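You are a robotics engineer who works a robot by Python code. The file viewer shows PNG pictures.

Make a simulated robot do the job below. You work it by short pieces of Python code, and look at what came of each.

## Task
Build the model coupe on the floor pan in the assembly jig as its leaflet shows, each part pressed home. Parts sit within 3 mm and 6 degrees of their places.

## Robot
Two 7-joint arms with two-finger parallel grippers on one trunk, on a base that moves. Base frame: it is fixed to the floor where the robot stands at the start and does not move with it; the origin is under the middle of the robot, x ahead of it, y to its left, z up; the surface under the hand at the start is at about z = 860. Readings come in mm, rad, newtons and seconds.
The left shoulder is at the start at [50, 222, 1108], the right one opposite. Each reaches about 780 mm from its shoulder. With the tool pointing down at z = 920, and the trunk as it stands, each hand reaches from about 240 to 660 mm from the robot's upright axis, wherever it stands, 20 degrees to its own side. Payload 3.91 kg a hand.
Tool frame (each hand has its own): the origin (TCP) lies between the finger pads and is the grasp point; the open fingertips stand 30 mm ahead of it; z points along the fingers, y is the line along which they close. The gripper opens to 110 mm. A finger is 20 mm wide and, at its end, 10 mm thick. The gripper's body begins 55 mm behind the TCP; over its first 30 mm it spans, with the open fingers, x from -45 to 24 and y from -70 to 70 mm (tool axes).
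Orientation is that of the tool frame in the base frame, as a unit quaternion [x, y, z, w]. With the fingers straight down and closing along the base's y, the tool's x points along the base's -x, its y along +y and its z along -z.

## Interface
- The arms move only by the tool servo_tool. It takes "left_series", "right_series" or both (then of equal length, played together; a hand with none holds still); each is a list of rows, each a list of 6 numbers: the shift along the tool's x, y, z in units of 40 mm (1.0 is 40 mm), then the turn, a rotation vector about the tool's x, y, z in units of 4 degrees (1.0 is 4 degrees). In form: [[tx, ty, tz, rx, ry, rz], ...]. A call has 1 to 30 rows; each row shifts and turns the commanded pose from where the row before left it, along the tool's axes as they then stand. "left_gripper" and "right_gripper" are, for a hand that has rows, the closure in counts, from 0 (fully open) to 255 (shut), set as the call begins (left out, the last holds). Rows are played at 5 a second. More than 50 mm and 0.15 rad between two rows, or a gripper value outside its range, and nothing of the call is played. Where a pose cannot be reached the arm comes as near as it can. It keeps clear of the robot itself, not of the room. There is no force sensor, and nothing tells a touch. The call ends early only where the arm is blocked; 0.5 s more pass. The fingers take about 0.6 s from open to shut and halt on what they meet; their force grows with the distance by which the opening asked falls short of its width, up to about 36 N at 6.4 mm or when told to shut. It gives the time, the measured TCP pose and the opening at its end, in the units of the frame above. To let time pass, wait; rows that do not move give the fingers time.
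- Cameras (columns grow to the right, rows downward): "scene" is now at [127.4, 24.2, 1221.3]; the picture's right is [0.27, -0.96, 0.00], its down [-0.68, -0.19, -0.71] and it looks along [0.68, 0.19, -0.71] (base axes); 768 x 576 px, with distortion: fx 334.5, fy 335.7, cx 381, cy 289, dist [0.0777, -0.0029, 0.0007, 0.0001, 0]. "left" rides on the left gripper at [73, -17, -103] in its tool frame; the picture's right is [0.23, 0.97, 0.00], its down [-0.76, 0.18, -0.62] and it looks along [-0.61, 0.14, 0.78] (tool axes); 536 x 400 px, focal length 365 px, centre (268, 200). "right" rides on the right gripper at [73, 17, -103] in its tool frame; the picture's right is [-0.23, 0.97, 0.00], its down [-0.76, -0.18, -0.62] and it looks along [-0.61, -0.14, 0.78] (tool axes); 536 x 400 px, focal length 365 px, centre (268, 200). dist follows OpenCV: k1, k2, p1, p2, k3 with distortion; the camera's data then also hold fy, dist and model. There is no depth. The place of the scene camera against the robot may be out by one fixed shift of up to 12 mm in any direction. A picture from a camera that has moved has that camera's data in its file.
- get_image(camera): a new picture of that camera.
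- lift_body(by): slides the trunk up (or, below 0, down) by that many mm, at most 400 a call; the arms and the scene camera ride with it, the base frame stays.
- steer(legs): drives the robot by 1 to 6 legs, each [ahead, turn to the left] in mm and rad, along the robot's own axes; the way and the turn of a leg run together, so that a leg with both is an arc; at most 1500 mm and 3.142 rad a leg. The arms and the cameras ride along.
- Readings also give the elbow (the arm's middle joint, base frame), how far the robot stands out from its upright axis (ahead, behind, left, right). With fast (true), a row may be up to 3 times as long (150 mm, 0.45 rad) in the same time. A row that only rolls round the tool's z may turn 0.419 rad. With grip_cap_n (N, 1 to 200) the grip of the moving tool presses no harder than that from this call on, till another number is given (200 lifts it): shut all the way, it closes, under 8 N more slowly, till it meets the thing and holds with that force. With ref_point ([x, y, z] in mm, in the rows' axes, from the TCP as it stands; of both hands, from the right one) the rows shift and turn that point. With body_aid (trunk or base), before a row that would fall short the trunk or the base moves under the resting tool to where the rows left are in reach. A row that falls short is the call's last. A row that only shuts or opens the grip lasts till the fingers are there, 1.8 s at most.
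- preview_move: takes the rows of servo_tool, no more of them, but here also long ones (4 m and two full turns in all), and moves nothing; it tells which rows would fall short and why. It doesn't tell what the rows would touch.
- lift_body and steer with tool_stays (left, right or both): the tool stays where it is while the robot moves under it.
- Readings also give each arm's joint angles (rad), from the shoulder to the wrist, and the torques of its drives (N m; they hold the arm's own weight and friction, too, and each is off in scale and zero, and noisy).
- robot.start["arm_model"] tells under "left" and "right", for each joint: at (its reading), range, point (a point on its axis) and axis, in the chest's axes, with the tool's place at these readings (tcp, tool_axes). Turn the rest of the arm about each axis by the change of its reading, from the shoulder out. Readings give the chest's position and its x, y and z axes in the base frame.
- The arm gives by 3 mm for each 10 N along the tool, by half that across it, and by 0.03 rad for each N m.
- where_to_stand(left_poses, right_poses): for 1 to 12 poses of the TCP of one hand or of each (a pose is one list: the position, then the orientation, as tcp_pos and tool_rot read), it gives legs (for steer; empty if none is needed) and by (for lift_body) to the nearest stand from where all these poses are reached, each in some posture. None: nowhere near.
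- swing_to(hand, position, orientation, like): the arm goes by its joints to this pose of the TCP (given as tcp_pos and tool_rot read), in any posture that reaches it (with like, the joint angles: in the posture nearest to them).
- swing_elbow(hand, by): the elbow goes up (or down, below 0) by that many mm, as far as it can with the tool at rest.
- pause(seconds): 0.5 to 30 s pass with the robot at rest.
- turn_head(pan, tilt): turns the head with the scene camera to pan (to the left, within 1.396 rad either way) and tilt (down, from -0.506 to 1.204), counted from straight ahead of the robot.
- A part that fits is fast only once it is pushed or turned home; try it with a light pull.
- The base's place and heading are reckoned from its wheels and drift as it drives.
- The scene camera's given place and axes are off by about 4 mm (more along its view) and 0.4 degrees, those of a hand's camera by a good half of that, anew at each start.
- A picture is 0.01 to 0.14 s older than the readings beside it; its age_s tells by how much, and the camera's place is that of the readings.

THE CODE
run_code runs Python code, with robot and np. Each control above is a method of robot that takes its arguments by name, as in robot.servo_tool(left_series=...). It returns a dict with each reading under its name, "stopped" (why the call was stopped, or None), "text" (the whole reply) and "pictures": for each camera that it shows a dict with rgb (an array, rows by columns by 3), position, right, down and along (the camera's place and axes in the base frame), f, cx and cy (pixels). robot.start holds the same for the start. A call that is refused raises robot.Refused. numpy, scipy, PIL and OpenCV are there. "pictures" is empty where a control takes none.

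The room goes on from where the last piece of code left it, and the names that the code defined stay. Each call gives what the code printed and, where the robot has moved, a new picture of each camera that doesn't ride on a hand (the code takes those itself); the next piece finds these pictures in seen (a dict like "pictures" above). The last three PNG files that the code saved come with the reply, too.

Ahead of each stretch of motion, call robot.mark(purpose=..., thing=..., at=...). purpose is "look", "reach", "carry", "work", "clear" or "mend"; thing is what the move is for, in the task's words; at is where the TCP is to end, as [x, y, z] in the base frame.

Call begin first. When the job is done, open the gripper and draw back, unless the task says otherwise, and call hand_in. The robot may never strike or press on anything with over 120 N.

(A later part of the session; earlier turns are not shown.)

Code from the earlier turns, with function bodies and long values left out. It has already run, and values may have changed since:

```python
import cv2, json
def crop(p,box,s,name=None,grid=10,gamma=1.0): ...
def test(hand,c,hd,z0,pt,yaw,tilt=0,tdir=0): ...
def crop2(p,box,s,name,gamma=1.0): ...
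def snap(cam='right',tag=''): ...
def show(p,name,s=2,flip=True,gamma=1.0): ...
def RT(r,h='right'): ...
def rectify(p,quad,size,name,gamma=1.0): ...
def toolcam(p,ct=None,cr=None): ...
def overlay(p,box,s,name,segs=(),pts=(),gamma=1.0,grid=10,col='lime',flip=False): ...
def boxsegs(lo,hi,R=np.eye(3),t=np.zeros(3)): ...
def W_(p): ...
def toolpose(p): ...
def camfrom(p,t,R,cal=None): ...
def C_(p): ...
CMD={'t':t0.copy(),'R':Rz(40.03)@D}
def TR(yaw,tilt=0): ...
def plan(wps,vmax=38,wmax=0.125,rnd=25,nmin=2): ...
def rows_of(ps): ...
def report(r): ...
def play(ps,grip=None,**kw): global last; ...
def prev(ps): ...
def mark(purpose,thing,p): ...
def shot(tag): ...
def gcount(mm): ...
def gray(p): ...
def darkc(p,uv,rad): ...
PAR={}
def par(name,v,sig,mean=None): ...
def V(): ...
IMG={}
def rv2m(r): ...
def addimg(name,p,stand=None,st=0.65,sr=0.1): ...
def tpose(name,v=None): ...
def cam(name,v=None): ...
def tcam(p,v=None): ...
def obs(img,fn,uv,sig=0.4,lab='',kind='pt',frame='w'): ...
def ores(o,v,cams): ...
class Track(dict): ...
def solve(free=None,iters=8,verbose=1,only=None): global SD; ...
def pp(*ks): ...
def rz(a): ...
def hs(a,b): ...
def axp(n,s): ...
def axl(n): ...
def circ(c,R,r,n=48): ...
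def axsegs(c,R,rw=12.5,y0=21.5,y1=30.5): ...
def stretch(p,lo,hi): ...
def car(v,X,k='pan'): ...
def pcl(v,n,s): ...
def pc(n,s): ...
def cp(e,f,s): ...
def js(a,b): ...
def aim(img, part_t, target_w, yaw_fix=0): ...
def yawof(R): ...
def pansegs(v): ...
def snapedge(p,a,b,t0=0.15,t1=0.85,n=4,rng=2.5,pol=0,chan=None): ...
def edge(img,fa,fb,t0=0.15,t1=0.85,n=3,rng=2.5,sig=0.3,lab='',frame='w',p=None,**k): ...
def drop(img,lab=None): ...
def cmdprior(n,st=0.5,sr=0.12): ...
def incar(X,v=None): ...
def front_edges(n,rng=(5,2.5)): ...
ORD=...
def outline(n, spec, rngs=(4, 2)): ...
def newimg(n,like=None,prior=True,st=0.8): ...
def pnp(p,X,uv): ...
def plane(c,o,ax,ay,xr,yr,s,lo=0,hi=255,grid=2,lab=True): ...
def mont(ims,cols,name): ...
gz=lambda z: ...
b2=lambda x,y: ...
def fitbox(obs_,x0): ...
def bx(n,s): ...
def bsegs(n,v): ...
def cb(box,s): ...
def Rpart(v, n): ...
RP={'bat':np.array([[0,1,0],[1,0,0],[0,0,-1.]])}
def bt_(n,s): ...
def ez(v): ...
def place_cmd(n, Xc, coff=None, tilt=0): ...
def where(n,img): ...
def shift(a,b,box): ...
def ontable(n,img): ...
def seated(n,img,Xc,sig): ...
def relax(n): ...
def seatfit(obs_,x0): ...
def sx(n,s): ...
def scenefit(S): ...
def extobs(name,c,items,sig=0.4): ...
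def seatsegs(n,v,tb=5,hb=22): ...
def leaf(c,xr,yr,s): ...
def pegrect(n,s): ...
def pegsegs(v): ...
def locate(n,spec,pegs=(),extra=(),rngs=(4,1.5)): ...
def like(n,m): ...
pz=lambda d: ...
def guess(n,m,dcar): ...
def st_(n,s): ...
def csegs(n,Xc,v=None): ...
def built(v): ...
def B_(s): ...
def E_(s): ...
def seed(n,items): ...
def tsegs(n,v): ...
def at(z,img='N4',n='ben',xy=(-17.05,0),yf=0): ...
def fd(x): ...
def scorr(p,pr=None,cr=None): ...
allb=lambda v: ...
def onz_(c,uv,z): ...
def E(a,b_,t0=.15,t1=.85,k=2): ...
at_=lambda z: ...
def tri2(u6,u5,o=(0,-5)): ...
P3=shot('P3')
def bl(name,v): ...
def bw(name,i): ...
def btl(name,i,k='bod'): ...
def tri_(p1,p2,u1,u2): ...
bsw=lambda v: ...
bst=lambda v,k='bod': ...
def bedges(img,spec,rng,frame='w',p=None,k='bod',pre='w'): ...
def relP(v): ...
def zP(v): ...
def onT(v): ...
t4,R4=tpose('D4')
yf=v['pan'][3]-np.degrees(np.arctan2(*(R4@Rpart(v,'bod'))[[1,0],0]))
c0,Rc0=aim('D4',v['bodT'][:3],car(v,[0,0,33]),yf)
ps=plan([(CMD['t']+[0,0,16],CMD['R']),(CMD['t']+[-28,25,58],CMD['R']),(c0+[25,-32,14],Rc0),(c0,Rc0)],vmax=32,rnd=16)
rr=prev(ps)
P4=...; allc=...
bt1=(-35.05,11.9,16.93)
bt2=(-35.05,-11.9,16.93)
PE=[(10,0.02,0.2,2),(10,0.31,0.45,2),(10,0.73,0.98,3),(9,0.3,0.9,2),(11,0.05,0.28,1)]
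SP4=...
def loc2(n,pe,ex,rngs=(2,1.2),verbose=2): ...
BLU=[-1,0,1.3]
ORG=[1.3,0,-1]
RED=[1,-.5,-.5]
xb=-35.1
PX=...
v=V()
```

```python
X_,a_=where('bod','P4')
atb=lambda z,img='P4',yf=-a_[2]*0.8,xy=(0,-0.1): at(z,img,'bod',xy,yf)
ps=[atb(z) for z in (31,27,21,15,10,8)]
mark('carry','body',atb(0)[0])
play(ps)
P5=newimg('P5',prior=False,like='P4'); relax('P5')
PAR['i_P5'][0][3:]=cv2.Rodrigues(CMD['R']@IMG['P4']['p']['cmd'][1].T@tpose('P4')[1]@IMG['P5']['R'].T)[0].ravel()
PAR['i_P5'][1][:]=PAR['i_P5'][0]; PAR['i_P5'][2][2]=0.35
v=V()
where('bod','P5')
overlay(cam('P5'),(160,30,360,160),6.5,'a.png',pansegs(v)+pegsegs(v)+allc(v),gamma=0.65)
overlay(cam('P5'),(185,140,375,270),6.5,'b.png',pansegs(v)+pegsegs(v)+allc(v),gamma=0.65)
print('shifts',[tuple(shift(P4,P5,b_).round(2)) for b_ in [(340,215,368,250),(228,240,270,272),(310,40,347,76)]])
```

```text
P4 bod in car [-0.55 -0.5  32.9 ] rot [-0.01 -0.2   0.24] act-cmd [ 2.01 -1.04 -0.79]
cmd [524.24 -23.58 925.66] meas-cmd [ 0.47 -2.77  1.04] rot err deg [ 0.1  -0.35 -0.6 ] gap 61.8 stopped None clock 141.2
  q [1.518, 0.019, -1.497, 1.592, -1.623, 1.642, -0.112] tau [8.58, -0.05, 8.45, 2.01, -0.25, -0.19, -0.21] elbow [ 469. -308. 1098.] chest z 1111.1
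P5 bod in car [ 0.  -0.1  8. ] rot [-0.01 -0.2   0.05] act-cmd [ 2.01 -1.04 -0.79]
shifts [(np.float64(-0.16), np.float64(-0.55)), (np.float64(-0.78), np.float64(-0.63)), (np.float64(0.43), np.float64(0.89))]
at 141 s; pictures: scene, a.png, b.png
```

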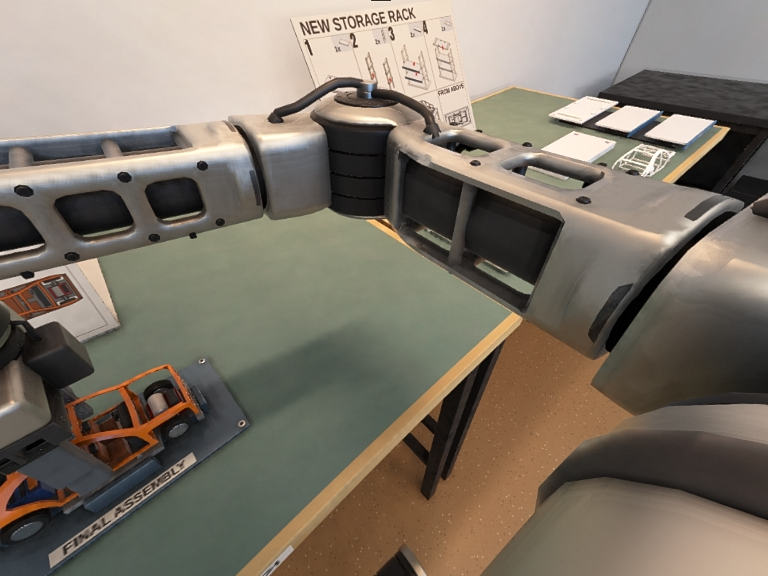

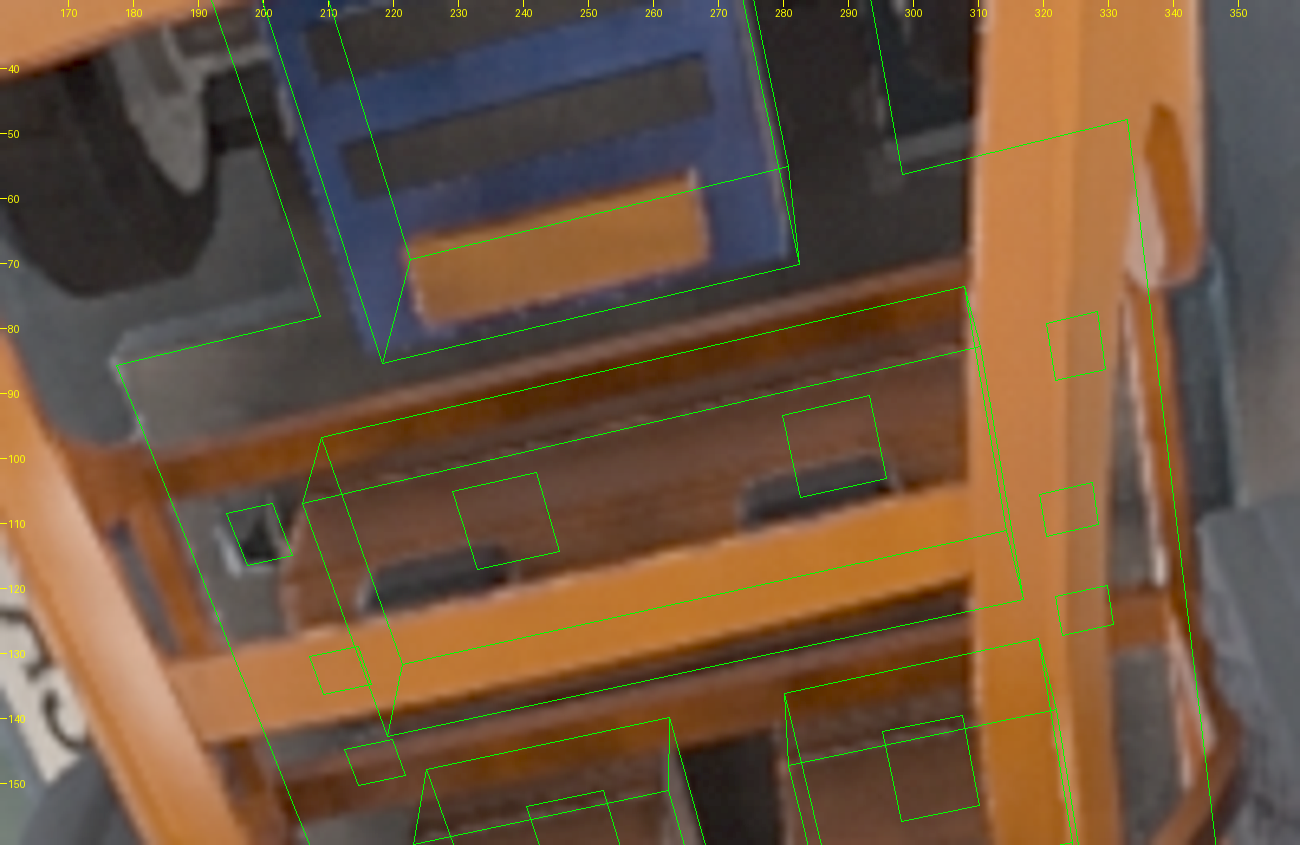

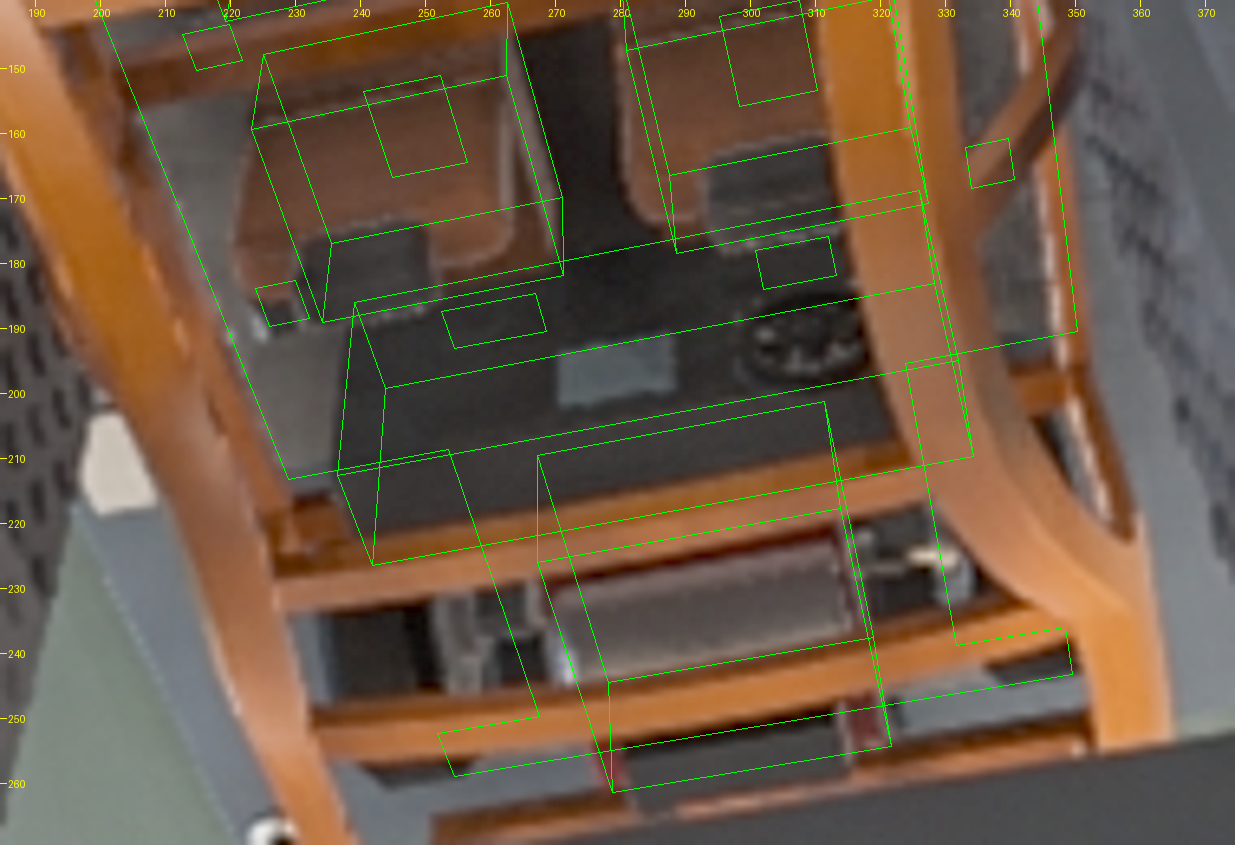

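```python
PX5=[((xb,-11.9,16.93),(xb,11.9,16.93),.03,.97,3,BLU,-1),((-67,11.9,16.93),(xb,11.9,16.93),.55,.95,2,BLU,1),((-67,-11.9,16.93),(xb,-11.9,16.93),.6,.95,2,BLU,-1),
    ((22.2,-21.8,0),(22.2,-21.8,20.4),.3,.9,2,[1,1,1],1),((-0.35,-4.1,9.9),(16.55,-4.1,9.9),.2,.8,2,[1,1,1],1),((-0.35,-21.9,0),(-0.35,-21.9,9.9),.6,1,1,ORG,-1)]
loc2('P5',[(10,0.02,0.1,1),(10,0.52,0.6,1),(11,0.05,0.25,1),(9,0.5,0.9,1),(3,0.45,0.8,1),(15,0.75,0.92,1)],PX5)
where('bod','P5')
v=V()
overlay(cam('P5'),(160,30,360,160),6.5,'a.png',pansegs(v)+pegsegs(v)+allc(v),gamma=0.65)
overlay(cam('P5'),(185,140,375,270),6.5,'b.png',pansegs(v)+pegsegs(v)+allc(v),gamma=0.65)
overlay(tcam(P5),(160,55,380,275),6,'c.png',bst(v,'bod'),gamma=0.7)
```

```text
rms 2.0 198
  res P5 e10 [0.2]
  res P5 e10 [0.6]
  res P5 e11 [-0.5]
  res P5 e9 [-0.4]
  res P5 e3 [-0.4]
  res P5 e15 [-0.8]
  res P5 ex0 [-0.   0.5  0.1]
  res P5 ex1 [-1.  -0.7]
  res P5 ex2 [1.1 1.1]
  res P5 ex3 [1.1 1.1]
  res P5 ex4 [-1.2 -1.2]
  res P5 ex5 [-1.]
P5 bod in car [ 0.36 -0.02  8.31] rot [ 0.07 -0.52 -0.22] act-cmd [ 2.06 -1.2  -0.51]
at 141 s; pictures: a.png, b.png, c.png
```

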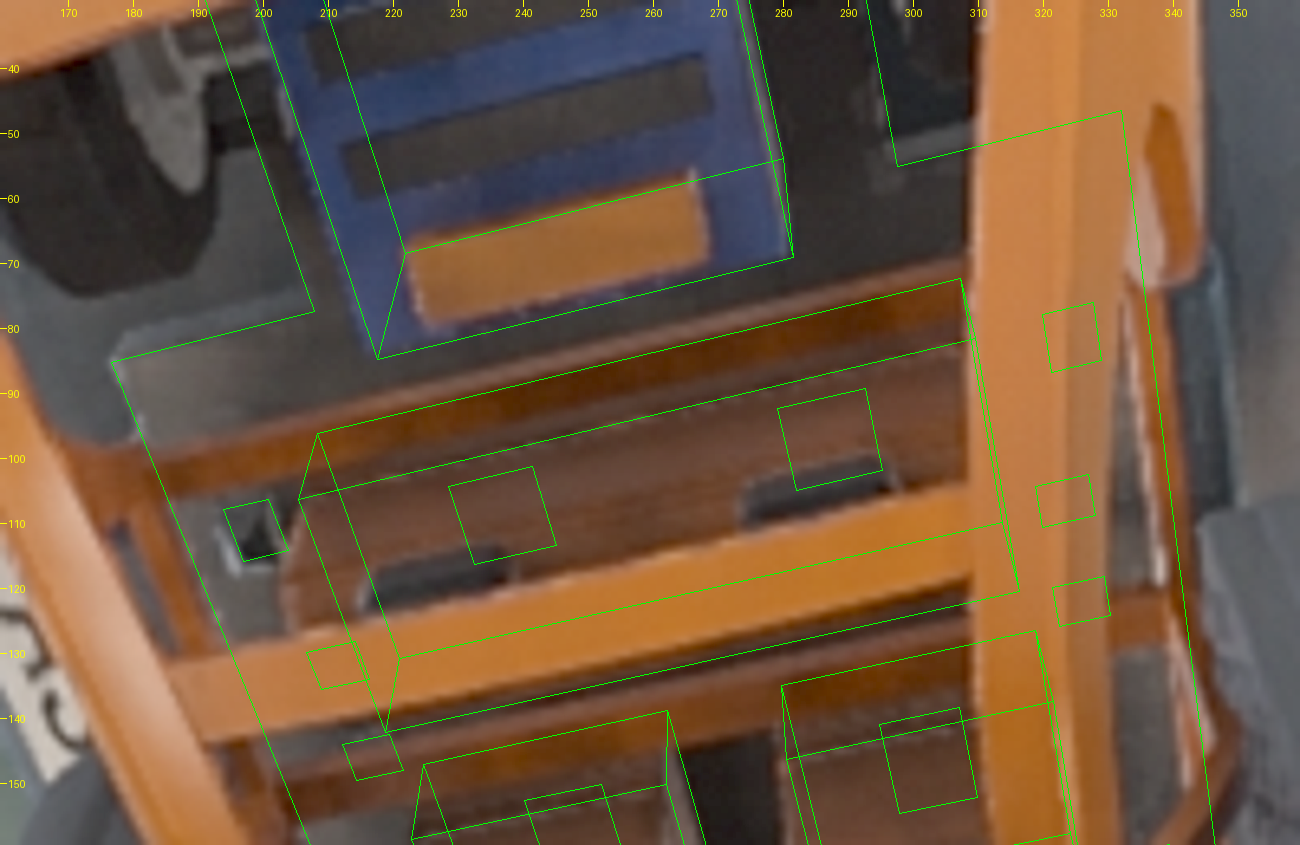

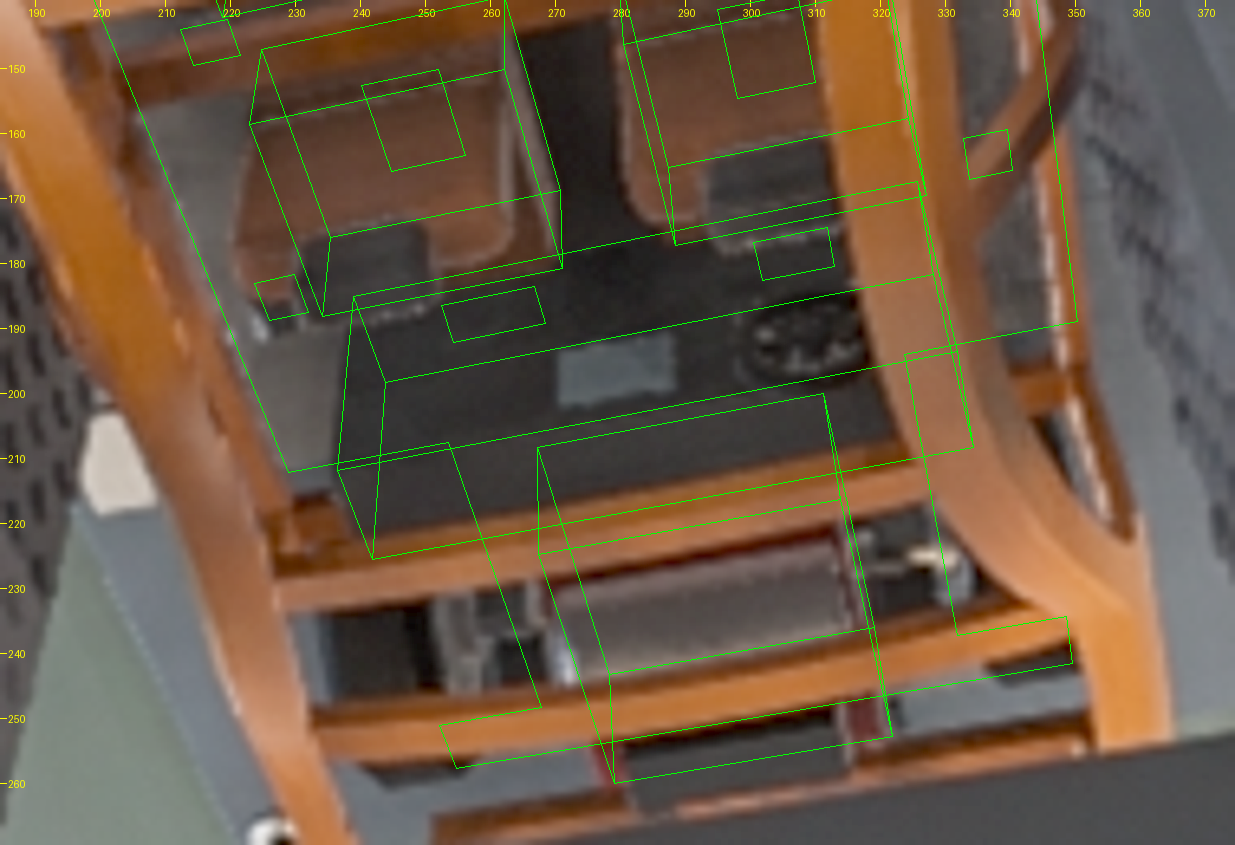

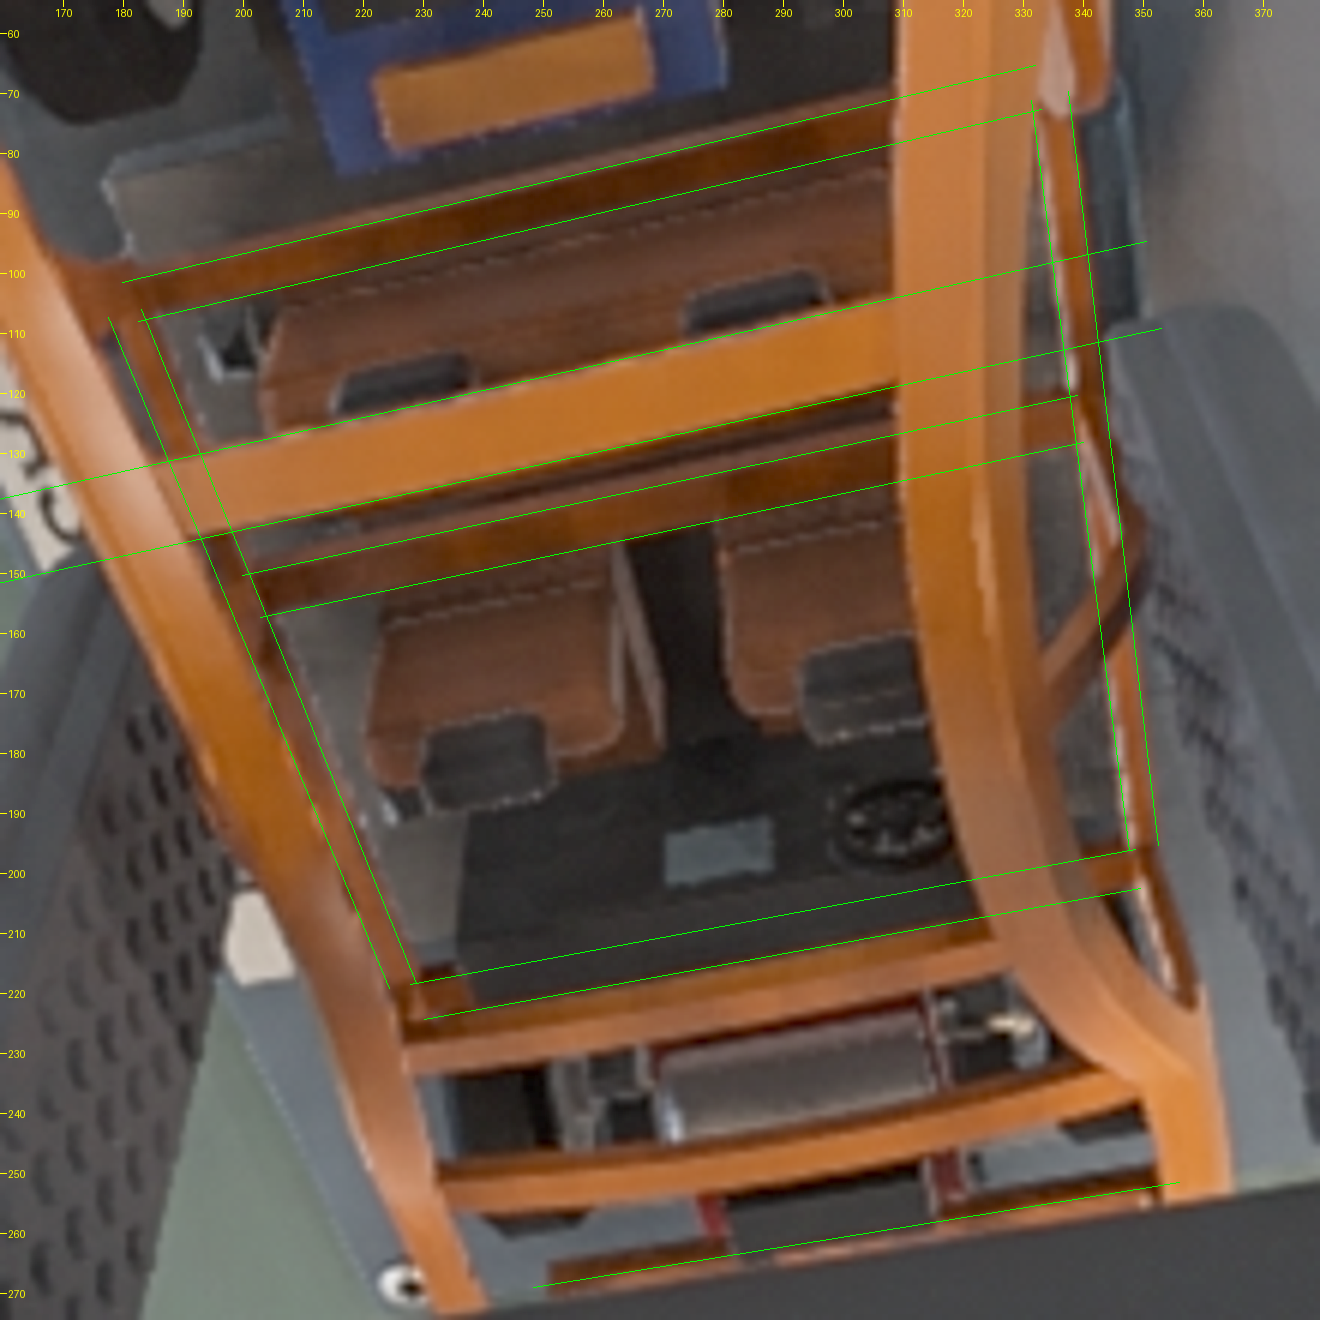

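```python
atb=lambda z: at(z,'P5','bod',(0.1,-0.1),0.1)
ps=[atb(z) for z in (6.5,4.5,2,-1,-4,-7,-7)]
mark('work','body',atb(0.3)[0])
play(ps)
P6=newimg('P6',prior=False); relax('P6'); PAR['i_P6'][2][:3]=3; guess('P6','P5',[-0.26,-0.08,-8.0])
PAR['i_P6'][0][3:]=cv2.Rodrigues(CMD['R']@IMG['P5']['p']['cmd'][1].T@tpose('P5')[1]@IMG['P6']['R'].T)[0].ravel(); PAR['i_P6'][1][:]=PAR['i_P6'][0]
v=V()
overlay(cam('P6'),(160,30,360,160),6.5,'a.png',pansegs(v)+pegsegs(v)+allc(v),gamma=0.65)
overlay(cam('P6'),(185,140,375,270),6.5,'b.png',pansegs(v)+pegsegs(v)+allc(v),gamma=0.65)
overlay(tcam(P6),(160,55,380,275),6,'c.png',bst(v,'bod'),gamma=0.7)
```

```text
cmd [524.15 -23.32 910.35] meas-cmd [ 1.41 -1.43  7.65] rot err deg [ 0.19 -0.28 -0.7 ] gap 61.8 stopped None clock 142.7
  q [1.504, 0.017, -1.511, 1.59, -1.639, 1.627, -0.113] tau [5.62, -0.43, 2.67, 0.81, -0.57, -0.3, -0.16] elbow [ 468. -308. 1092.] chest z 1111.9
at 143 s; pictures: scene, a.png, b.png, c.png
```

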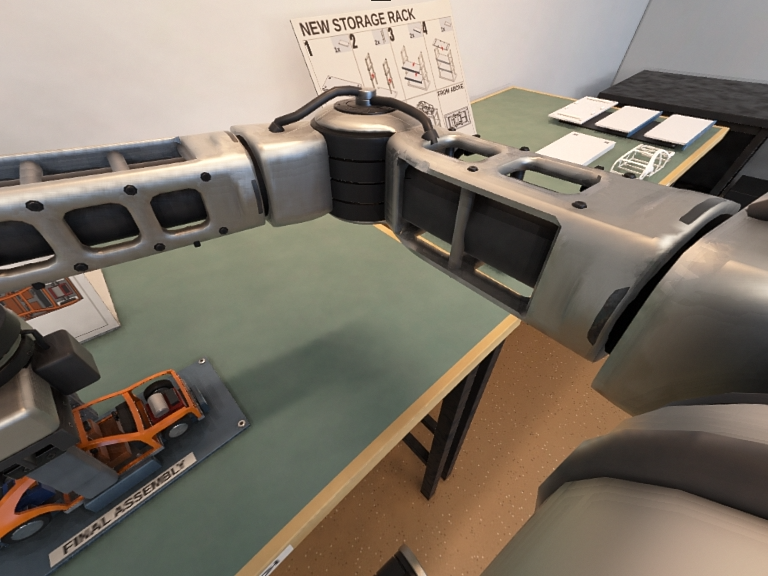

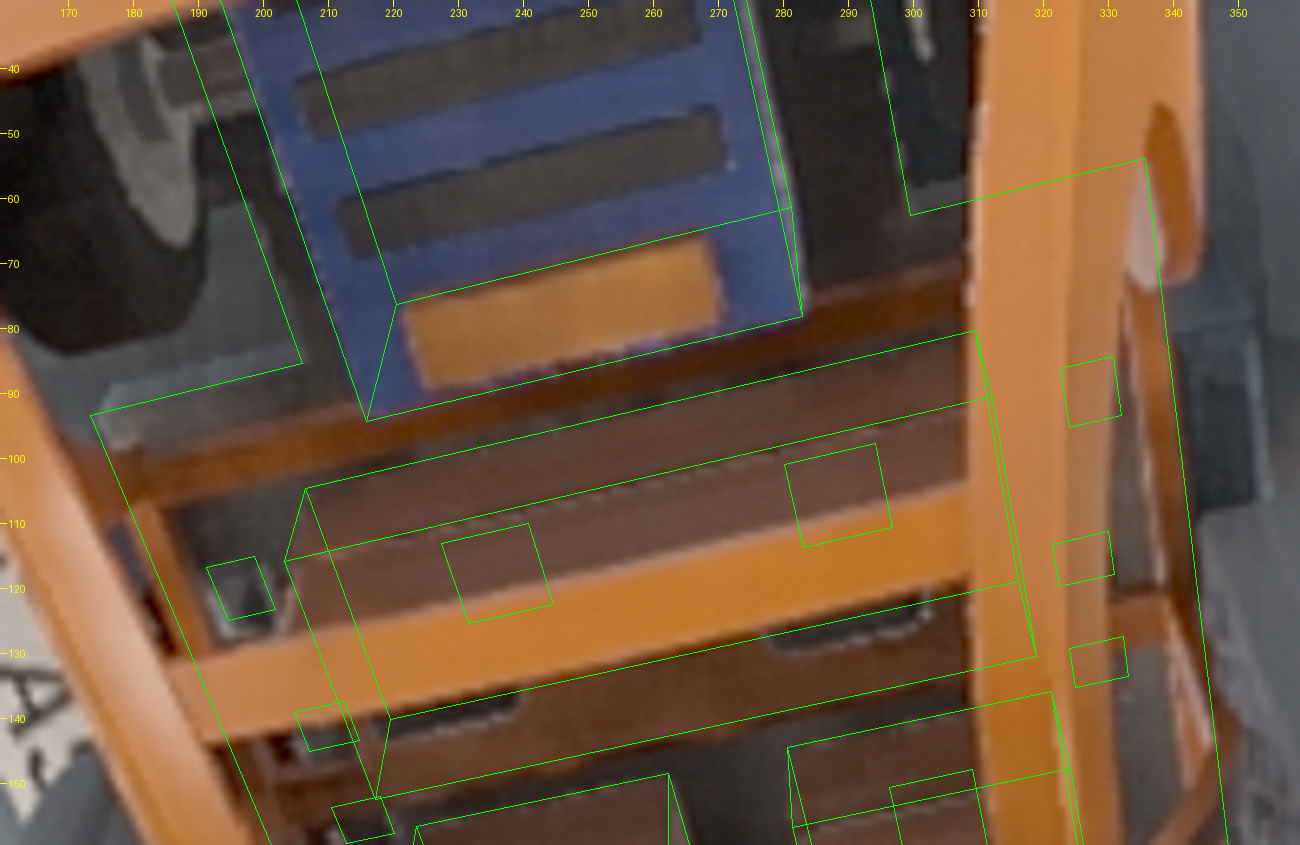

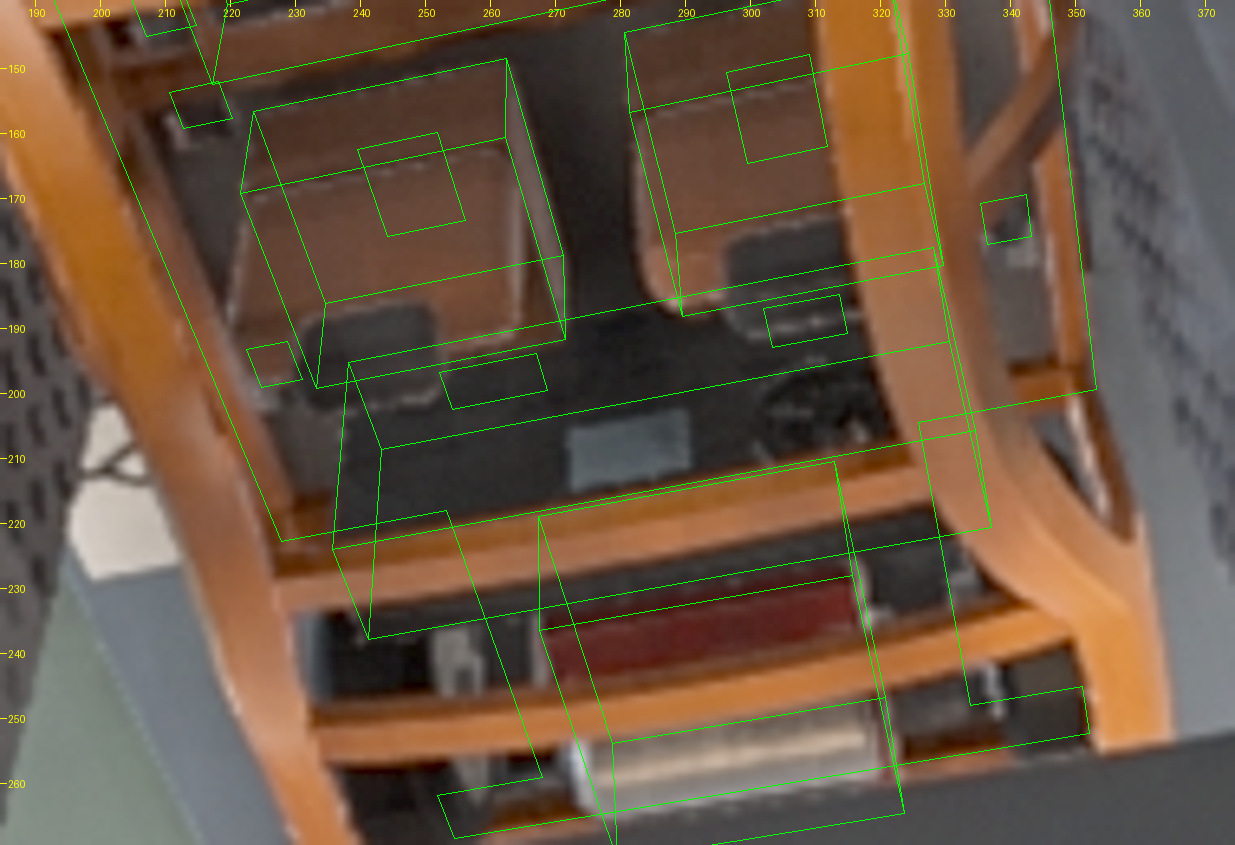

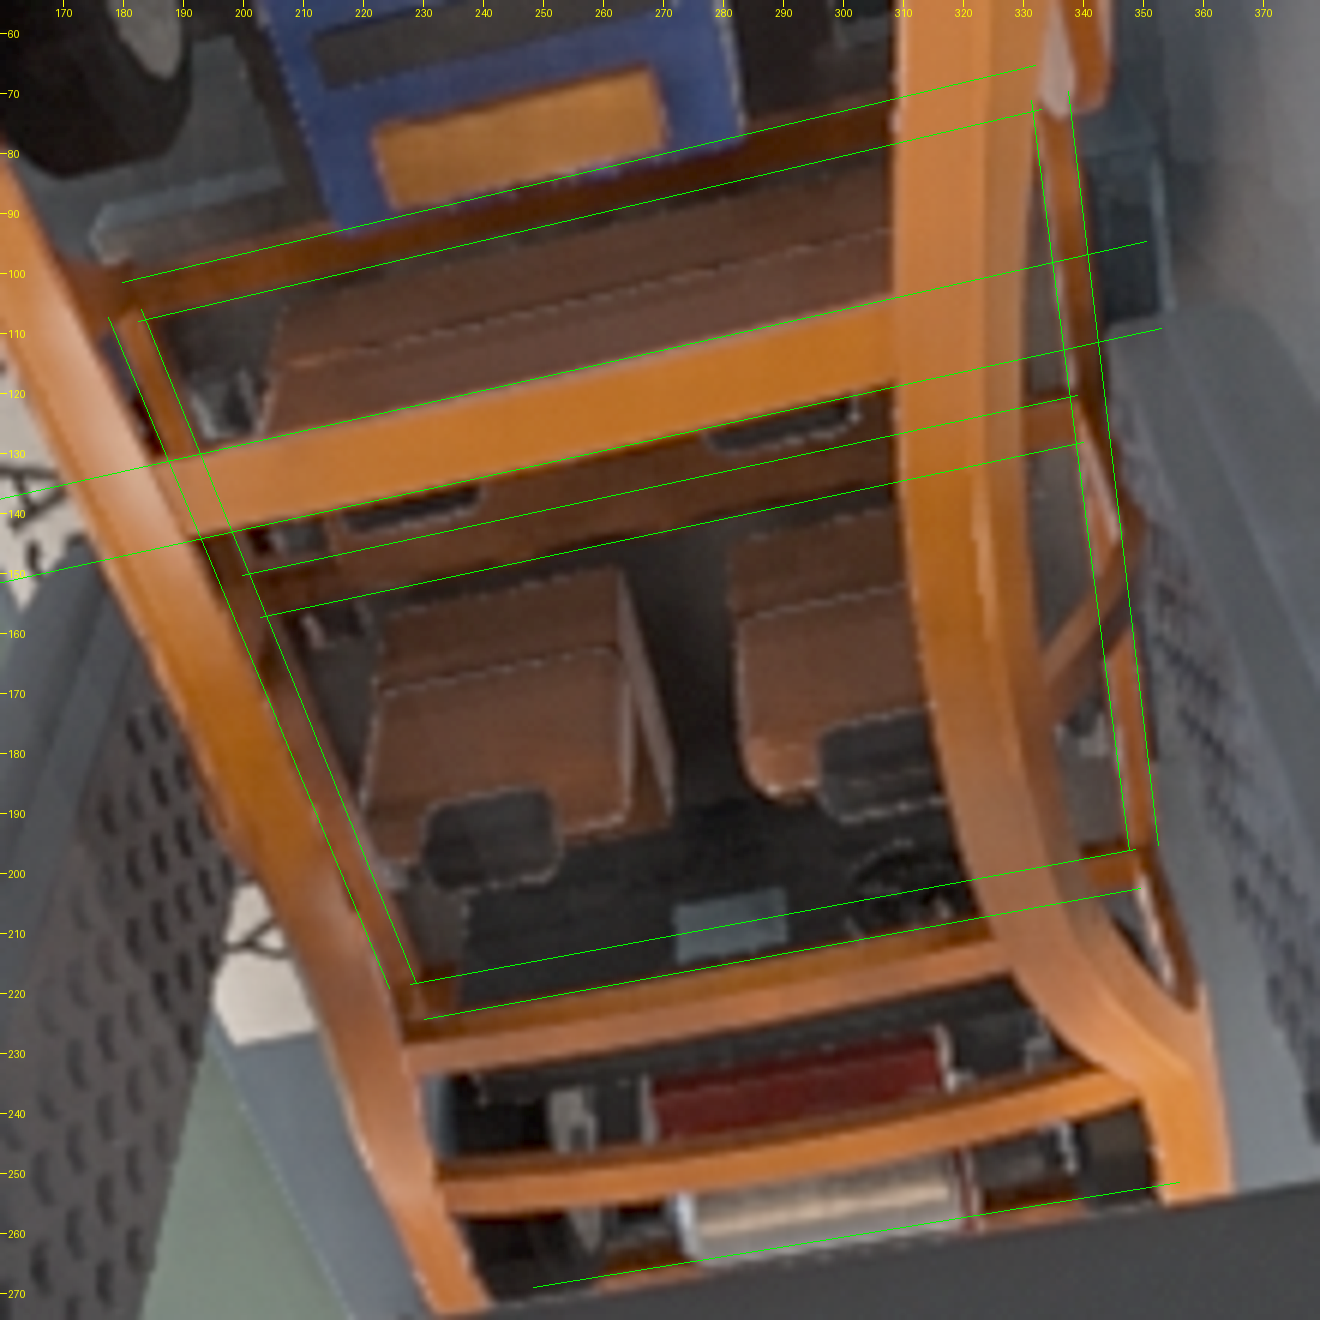

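```python
PX6=[((xb,-11.9,16.93),(xb,11.9,16.93),.03,.97,3,BLU,-1),((-67,11.9,16.93),(xb,11.9,16.93),.55,.95,2,BLU,1),((-67,-11.9,16.93),(xb,-11.9,16.93),.6,.95,2,BLU,-1),
    ((-0.35,-21.9,0),(-0.35,-4.1,0),.15,.85,2,ORG,1),((-0.35,4.1,0),(-0.35,21.9,0),.1,.6,2,ORG,1),((16.55,-21.9,9.9),(16.55,-4.1,9.9),.65,.92,1,ORG,-1),
    ((31.0,-21.8,20.4),(31.0,21.8,20.4),.33,.75,3,RED,1),((22.2,-21.8,0),(22.2,-21.8,20.4),.3,.75,2,[1,1,1],1),((-0.35,-4.1,0),(16.55,-4.1,0),.2,.8,2,[1,1,1],1)]
loc2('P6',[(10,0.01,0.035,1)],PX6,rngs=(2.5,1.2))
X6,_=where('bod','P6')
if X6[2]<1.2:
    mark('work','body',atb(3.6)[0])
    play([atb(-2),atb(2),atb(3.6)])
    P7=newimg('P7',prior=False)
    print('label',shift(P6,P7,(196,205,210,228)),shift(P6,P7,(140,110,168,150)),'body',shift(P6,P7,(340,215,368,250)),'seat',shift(P6,P7,(224,160,272,200)),'bat',shift(P6,P7,(212,55,278,90)))
    mont([crop(P6,(130,30,380,280),3,None,gamma=0.7),crop(P7,(130,30,380,280),3,None,gamma=0.7)],2,'b.png')
```

```text
rms 1.86 200
  res P6 e10 [-0.3]
  res P6 ex0 [0.1 0.5 0.2]
  res P6 ex1 [-0.7 -0.4]
  res P6 ex2 [0.8 0.7]
  res P6 ex3 [-0.3 -0.3]
  res P6 ex4 [-0.3 -0.5]
  res P6 ex5 [-0.2]
  res P6 ex6 [0.1 0.1 0.1]
  res P6 ex7 [-0.2 -0. ]
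  res P6 ex8 [0.2 0.2]
P6 bod in car [ 0.41 -0.48 -0.69] rot [ 0.07 -0.68  0.11] act-cmd [ 1.66 -1.4   5.79]
cmd [524.15 -23.32 920.95] meas-cmd [ 0.24 -1.39 -0.45] rot err deg [ 0.06 -0.09 -0.7 ] gap 61.8 stopped None clock 143.6
  q [1.511, 0.017, -1.506, 1.588, -1.628, 1.634, -0.113] tau [10.28, -0.55, 9.74, 1.3, -0.58, -0.08, -0.08] elbow [ 470. -306. 1092.] chest z 1110.9
label [ 0.45 -3.18] [ 1.71 -2.66] body [ 0.03 -0.04] seat [-0.12 -0.05] bat [-0.06 -0.01]
at 144 s; pictures: scene, b.png
```

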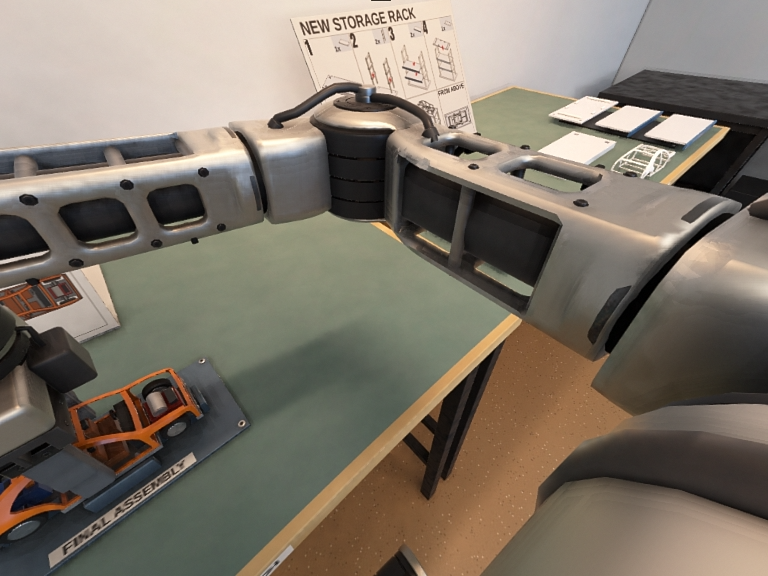

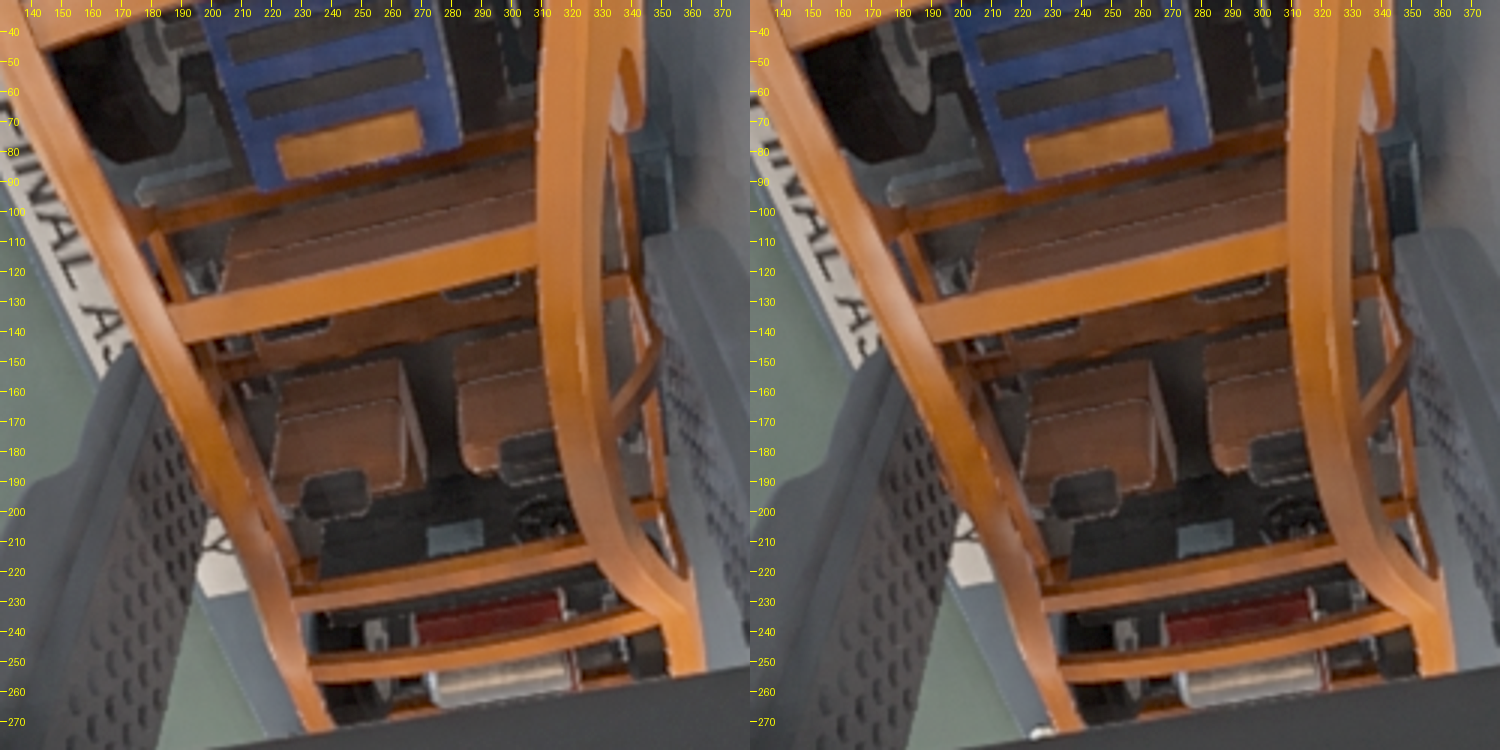

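```python
top=CMD['t'].copy(); top[2]=1000
mark('clear','body',top)
play([atb(1.5),atb(-0.3)])
p0=(CMD['t'].copy(),CMD['R'])
ps=[p0,p0]+plan([(top,CMD['R'])],vmax=28)
play(ps,grip=0)
P8=newimg('P8',prior=False,like='P5'); L8=snap('left','L8'); S8=snap('scene','S8')
show(P8,'a.png'); show(L8,'b.png')
crop(S8,(0,340,260,576),5,'c.png',gamma=0.8)
```

```text
cmd [524.15 -23.32 917.05] meas-cmd [ 0.3  -2.6   2.25] rot err deg [ 0.22 -0.13 -0.7 ] gap 61.8 stopped None clock 144.3
  q [1.506, 0.019, -1.51, 1.592, -1.635, 1.628, -0.113] tau [9.58, -0.32, 8.24, 1.15, -0.65, 0.01, -0.12] elbow [ 470. -311. 1094.] chest z 1111.0
cmd [ 524.15  -23.32 1000.  ] meas-cmd [ 0.87 -2.51  2.1 ] rot err deg [ 0.19 -0.28 -0.8 ] gap 109.8 stopped None clock 146.5
  q [1.67, 0.003, -1.405, 1.548, -1.475, 1.735, -0.12] tau [8.71, 0.71, 8.61, 1.19, -0.2, -0.12, -0.26] elbow [ 467. -307. 1142.] chest z 1108.9
at 147 s; pictures: scene, a.png, b.png, c.png
```

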